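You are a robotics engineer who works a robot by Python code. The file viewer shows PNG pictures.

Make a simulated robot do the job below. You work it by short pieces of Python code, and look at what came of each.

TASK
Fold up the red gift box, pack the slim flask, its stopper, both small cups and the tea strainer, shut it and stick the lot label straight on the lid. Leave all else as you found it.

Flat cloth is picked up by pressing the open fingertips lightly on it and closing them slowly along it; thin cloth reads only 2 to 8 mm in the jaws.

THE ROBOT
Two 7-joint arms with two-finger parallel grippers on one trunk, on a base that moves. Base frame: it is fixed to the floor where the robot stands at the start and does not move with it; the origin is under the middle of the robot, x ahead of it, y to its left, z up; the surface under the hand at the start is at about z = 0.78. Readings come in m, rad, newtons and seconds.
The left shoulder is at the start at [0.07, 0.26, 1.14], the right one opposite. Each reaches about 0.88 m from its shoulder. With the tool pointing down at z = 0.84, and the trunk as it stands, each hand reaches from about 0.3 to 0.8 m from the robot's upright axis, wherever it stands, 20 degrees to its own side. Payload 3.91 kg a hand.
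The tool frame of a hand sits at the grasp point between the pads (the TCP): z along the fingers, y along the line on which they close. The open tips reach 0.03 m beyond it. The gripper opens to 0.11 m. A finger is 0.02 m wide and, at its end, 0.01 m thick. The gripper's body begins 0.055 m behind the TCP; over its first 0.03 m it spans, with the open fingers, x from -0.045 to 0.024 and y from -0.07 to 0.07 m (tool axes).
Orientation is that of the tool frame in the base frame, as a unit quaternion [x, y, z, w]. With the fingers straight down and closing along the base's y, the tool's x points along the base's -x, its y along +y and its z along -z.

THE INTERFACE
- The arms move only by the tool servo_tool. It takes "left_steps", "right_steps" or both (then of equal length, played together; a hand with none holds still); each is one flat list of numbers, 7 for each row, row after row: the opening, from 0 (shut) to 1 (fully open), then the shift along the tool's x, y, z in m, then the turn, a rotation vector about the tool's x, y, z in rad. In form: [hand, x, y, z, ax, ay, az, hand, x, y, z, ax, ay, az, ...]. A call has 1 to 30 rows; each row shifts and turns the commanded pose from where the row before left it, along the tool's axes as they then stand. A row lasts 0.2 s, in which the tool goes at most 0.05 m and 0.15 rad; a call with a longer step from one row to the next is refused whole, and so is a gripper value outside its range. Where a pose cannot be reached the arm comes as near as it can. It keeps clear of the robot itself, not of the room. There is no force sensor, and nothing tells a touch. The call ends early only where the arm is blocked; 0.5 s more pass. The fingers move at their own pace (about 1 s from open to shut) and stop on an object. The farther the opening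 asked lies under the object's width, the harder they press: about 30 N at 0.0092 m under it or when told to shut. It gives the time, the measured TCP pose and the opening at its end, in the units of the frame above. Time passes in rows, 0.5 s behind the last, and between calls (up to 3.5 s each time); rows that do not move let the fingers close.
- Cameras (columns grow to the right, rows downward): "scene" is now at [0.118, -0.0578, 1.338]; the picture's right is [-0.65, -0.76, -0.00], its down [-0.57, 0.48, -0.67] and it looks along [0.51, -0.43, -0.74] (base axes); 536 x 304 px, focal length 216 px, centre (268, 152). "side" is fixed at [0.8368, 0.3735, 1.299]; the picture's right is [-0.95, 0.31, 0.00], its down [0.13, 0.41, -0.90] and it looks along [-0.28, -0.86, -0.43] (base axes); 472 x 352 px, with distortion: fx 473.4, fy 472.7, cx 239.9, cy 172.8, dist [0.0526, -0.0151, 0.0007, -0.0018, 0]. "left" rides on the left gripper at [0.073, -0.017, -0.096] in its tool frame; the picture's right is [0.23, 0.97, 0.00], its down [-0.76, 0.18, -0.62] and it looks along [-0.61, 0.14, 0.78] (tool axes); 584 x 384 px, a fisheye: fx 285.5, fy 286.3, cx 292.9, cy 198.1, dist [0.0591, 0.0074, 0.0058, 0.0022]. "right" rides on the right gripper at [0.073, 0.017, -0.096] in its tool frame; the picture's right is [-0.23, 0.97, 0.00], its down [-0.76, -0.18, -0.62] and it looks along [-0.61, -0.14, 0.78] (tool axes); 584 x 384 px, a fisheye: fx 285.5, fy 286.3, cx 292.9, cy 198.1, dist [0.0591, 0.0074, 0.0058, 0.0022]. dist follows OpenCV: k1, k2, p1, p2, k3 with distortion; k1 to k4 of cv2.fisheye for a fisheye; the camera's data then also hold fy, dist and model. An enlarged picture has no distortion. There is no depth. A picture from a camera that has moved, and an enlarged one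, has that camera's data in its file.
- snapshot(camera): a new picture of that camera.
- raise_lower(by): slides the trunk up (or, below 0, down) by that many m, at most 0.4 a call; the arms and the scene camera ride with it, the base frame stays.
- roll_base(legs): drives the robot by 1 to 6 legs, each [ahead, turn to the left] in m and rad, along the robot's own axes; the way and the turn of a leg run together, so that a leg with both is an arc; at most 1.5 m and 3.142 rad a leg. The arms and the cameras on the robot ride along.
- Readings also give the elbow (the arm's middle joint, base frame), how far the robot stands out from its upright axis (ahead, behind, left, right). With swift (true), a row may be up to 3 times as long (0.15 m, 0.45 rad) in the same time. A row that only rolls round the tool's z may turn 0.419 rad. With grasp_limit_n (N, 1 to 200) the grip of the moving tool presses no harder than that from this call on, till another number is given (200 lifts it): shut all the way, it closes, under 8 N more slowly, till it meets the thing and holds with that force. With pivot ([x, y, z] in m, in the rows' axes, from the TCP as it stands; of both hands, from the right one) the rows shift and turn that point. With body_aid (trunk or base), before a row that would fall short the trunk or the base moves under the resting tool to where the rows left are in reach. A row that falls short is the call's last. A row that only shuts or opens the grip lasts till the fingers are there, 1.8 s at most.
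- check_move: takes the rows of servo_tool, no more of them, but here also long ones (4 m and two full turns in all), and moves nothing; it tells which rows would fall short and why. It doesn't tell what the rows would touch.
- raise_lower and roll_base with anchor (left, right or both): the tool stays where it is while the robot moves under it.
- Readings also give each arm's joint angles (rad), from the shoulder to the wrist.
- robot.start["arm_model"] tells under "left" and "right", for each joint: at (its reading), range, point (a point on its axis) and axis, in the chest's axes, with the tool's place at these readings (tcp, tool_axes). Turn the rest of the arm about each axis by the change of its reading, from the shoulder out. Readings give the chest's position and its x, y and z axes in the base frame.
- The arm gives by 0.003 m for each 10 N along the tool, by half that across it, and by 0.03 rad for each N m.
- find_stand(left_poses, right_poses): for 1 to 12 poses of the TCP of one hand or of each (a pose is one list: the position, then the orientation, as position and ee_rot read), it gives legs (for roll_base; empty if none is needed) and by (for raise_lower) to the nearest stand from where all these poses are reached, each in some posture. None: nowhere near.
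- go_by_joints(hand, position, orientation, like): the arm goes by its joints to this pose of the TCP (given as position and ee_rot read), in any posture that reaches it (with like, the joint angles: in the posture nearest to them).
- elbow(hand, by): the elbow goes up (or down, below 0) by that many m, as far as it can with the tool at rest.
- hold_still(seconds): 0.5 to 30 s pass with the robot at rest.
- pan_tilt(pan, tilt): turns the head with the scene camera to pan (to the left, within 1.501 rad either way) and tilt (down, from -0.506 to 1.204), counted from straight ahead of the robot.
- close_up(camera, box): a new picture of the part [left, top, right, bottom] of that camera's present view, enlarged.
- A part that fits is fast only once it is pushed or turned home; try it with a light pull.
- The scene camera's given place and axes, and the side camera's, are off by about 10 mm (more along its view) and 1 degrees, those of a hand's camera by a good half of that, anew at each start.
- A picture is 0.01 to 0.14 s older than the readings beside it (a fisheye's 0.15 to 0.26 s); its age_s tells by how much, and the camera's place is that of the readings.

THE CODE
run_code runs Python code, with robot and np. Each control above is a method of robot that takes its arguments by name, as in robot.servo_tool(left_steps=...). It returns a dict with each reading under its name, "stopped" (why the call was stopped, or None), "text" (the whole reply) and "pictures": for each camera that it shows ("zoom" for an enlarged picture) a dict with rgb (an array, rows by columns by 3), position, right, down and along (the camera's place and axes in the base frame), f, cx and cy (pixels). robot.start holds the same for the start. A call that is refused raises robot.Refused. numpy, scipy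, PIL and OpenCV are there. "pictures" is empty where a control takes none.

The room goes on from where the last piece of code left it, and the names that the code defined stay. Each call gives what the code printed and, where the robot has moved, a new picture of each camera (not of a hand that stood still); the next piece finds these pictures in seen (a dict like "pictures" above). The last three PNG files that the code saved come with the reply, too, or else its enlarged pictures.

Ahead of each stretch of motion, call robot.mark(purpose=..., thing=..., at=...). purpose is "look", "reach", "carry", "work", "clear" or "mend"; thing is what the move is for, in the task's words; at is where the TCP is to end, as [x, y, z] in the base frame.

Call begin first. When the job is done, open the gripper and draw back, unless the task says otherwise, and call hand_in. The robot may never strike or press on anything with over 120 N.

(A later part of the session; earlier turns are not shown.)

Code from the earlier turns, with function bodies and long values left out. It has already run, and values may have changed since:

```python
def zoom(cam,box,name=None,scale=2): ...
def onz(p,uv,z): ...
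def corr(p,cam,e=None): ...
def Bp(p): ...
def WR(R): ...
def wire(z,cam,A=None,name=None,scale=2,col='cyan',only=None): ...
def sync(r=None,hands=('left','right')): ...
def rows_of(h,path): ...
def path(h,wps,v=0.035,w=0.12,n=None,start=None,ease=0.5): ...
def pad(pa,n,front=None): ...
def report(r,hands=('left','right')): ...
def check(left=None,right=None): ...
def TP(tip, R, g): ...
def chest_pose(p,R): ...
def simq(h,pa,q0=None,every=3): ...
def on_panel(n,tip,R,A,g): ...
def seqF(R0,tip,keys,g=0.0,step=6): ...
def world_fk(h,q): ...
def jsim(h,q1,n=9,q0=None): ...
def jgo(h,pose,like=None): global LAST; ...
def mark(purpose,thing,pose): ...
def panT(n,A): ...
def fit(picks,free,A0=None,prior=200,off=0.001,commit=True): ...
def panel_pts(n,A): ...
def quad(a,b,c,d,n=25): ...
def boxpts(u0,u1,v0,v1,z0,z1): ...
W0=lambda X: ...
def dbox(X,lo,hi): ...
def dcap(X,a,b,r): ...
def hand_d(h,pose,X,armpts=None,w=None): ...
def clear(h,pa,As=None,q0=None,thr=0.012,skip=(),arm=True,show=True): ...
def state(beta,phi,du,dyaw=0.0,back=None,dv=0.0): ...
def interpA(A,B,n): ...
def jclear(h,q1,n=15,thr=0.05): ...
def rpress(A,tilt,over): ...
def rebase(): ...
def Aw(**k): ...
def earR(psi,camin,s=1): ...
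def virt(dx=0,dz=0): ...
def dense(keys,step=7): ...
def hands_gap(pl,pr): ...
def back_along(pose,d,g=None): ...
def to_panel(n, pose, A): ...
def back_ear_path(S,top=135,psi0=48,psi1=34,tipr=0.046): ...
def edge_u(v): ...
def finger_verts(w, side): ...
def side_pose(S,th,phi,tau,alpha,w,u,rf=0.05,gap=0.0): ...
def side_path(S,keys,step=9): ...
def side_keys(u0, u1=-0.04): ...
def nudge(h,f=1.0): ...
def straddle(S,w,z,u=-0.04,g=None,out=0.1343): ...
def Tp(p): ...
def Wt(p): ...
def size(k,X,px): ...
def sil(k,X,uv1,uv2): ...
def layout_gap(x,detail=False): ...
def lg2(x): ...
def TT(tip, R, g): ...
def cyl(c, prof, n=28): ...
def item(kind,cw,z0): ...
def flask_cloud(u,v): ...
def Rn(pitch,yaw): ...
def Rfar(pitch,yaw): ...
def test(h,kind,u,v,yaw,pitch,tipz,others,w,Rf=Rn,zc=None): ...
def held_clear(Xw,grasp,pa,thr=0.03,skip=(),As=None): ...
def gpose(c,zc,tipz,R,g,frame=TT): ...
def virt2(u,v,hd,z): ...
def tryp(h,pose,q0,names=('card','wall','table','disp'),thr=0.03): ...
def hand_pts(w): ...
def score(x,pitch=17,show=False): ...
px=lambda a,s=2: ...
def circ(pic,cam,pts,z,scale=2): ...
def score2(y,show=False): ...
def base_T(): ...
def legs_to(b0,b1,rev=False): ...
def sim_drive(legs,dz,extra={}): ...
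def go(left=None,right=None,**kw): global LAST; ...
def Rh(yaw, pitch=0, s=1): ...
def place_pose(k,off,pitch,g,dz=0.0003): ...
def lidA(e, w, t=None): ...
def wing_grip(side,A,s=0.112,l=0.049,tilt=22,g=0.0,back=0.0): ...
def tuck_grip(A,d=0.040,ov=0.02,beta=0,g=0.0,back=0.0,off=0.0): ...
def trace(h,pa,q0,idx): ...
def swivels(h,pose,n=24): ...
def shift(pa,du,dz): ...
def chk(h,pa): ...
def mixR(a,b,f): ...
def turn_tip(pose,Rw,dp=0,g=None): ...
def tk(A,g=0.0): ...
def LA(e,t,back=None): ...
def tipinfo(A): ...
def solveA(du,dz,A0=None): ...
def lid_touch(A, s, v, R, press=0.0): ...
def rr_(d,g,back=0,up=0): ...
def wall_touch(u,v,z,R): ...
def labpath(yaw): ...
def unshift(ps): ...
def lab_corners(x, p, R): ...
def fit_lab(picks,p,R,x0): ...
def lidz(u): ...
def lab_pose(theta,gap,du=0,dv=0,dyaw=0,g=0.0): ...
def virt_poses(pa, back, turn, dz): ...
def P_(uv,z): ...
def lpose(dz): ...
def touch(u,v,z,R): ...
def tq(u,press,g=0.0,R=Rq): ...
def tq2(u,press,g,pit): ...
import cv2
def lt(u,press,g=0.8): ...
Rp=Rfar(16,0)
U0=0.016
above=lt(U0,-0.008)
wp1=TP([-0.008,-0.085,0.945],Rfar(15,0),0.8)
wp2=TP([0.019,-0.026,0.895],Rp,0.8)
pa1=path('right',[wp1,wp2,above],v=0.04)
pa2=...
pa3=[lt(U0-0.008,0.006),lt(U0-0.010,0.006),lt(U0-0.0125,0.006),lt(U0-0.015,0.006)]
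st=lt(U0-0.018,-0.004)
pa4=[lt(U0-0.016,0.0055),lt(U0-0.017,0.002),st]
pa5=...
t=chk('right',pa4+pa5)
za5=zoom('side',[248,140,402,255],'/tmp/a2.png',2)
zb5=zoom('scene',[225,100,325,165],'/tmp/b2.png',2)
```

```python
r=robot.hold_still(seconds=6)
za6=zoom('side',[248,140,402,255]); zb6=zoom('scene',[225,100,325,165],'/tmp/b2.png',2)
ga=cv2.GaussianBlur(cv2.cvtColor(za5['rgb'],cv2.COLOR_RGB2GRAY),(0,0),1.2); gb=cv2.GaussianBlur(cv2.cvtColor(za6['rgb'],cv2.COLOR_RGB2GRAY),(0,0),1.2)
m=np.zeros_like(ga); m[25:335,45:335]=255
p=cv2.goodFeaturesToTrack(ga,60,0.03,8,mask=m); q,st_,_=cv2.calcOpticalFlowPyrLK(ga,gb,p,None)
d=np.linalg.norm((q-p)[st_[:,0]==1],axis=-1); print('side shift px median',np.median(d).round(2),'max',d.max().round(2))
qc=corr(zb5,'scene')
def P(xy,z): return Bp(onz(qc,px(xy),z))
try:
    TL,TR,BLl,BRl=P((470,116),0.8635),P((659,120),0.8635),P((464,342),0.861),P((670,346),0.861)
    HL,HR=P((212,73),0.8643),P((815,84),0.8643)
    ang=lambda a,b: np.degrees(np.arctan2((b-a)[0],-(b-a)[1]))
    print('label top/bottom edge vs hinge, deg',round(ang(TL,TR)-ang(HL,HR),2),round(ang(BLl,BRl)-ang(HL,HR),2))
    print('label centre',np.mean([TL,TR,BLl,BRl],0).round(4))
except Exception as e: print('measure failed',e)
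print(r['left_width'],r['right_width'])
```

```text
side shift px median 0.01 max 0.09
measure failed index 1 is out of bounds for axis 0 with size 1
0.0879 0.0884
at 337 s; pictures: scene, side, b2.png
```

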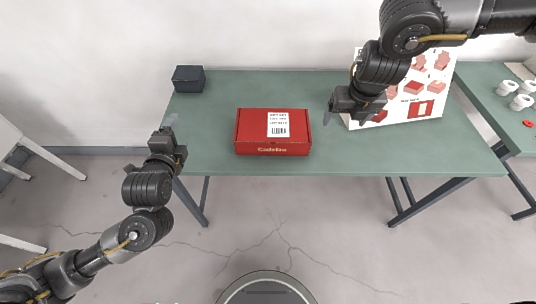

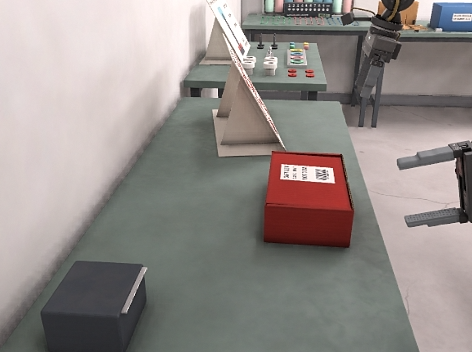

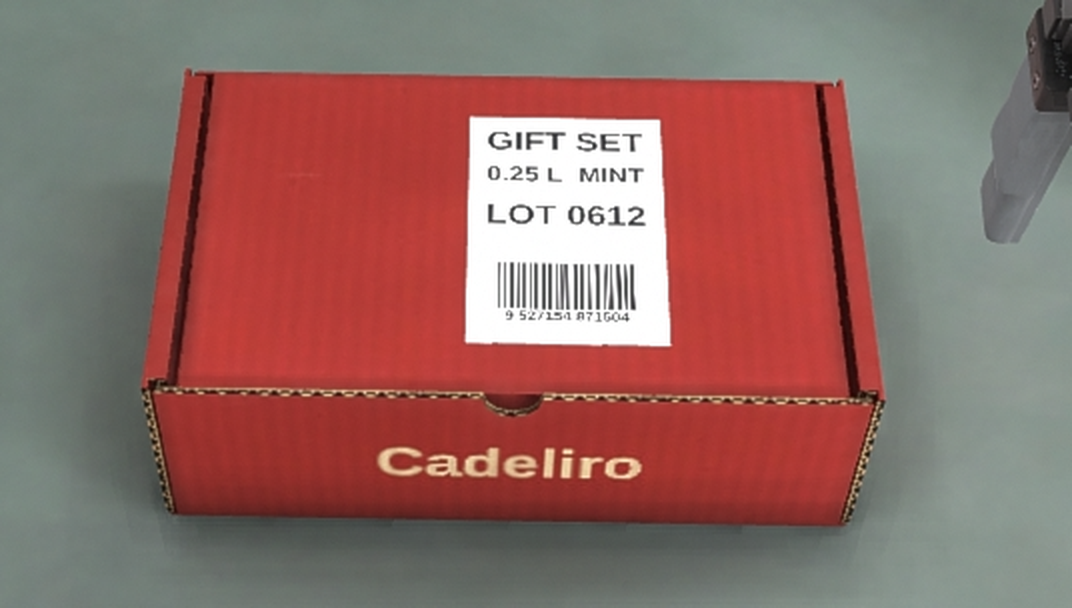

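```python
def P(xy,z): return np.ravel(Bp(np.ravel(onz(qc,px(xy),z))))
TL,TR,BLl,BRl=P((470,116),0.8635),P((659,120),0.8635),P((464,342),0.861),P((670,346),0.861)
HL,HR=P((212,73),0.8643),P((815,84),0.8643)
ang=lambda a,b: np.degrees(np.arctan2((b-a)[0],-(b-a)[1]))
print('label top/bottom edge vs hinge, deg',round(ang(TL,TR)-ang(HL,HR),2),round(ang(BLl,BRl)-ang(HL,HR),2))
print('label centre',np.mean([TL,TR,BLl,BRl],0).round(4),'hinge mid',((HL+HR)/2).round(4))
```

```text
label top/bottom edge vs hinge, deg -0.23 -0.07
label centre [-0.0005 -0.0199  0.8622] hinge mid [0.0785 0.0004 0.8643]
at 337 s; pictures: none, as the robot has not moved
```

Request:
hand_in()

```text
Handed in.
```

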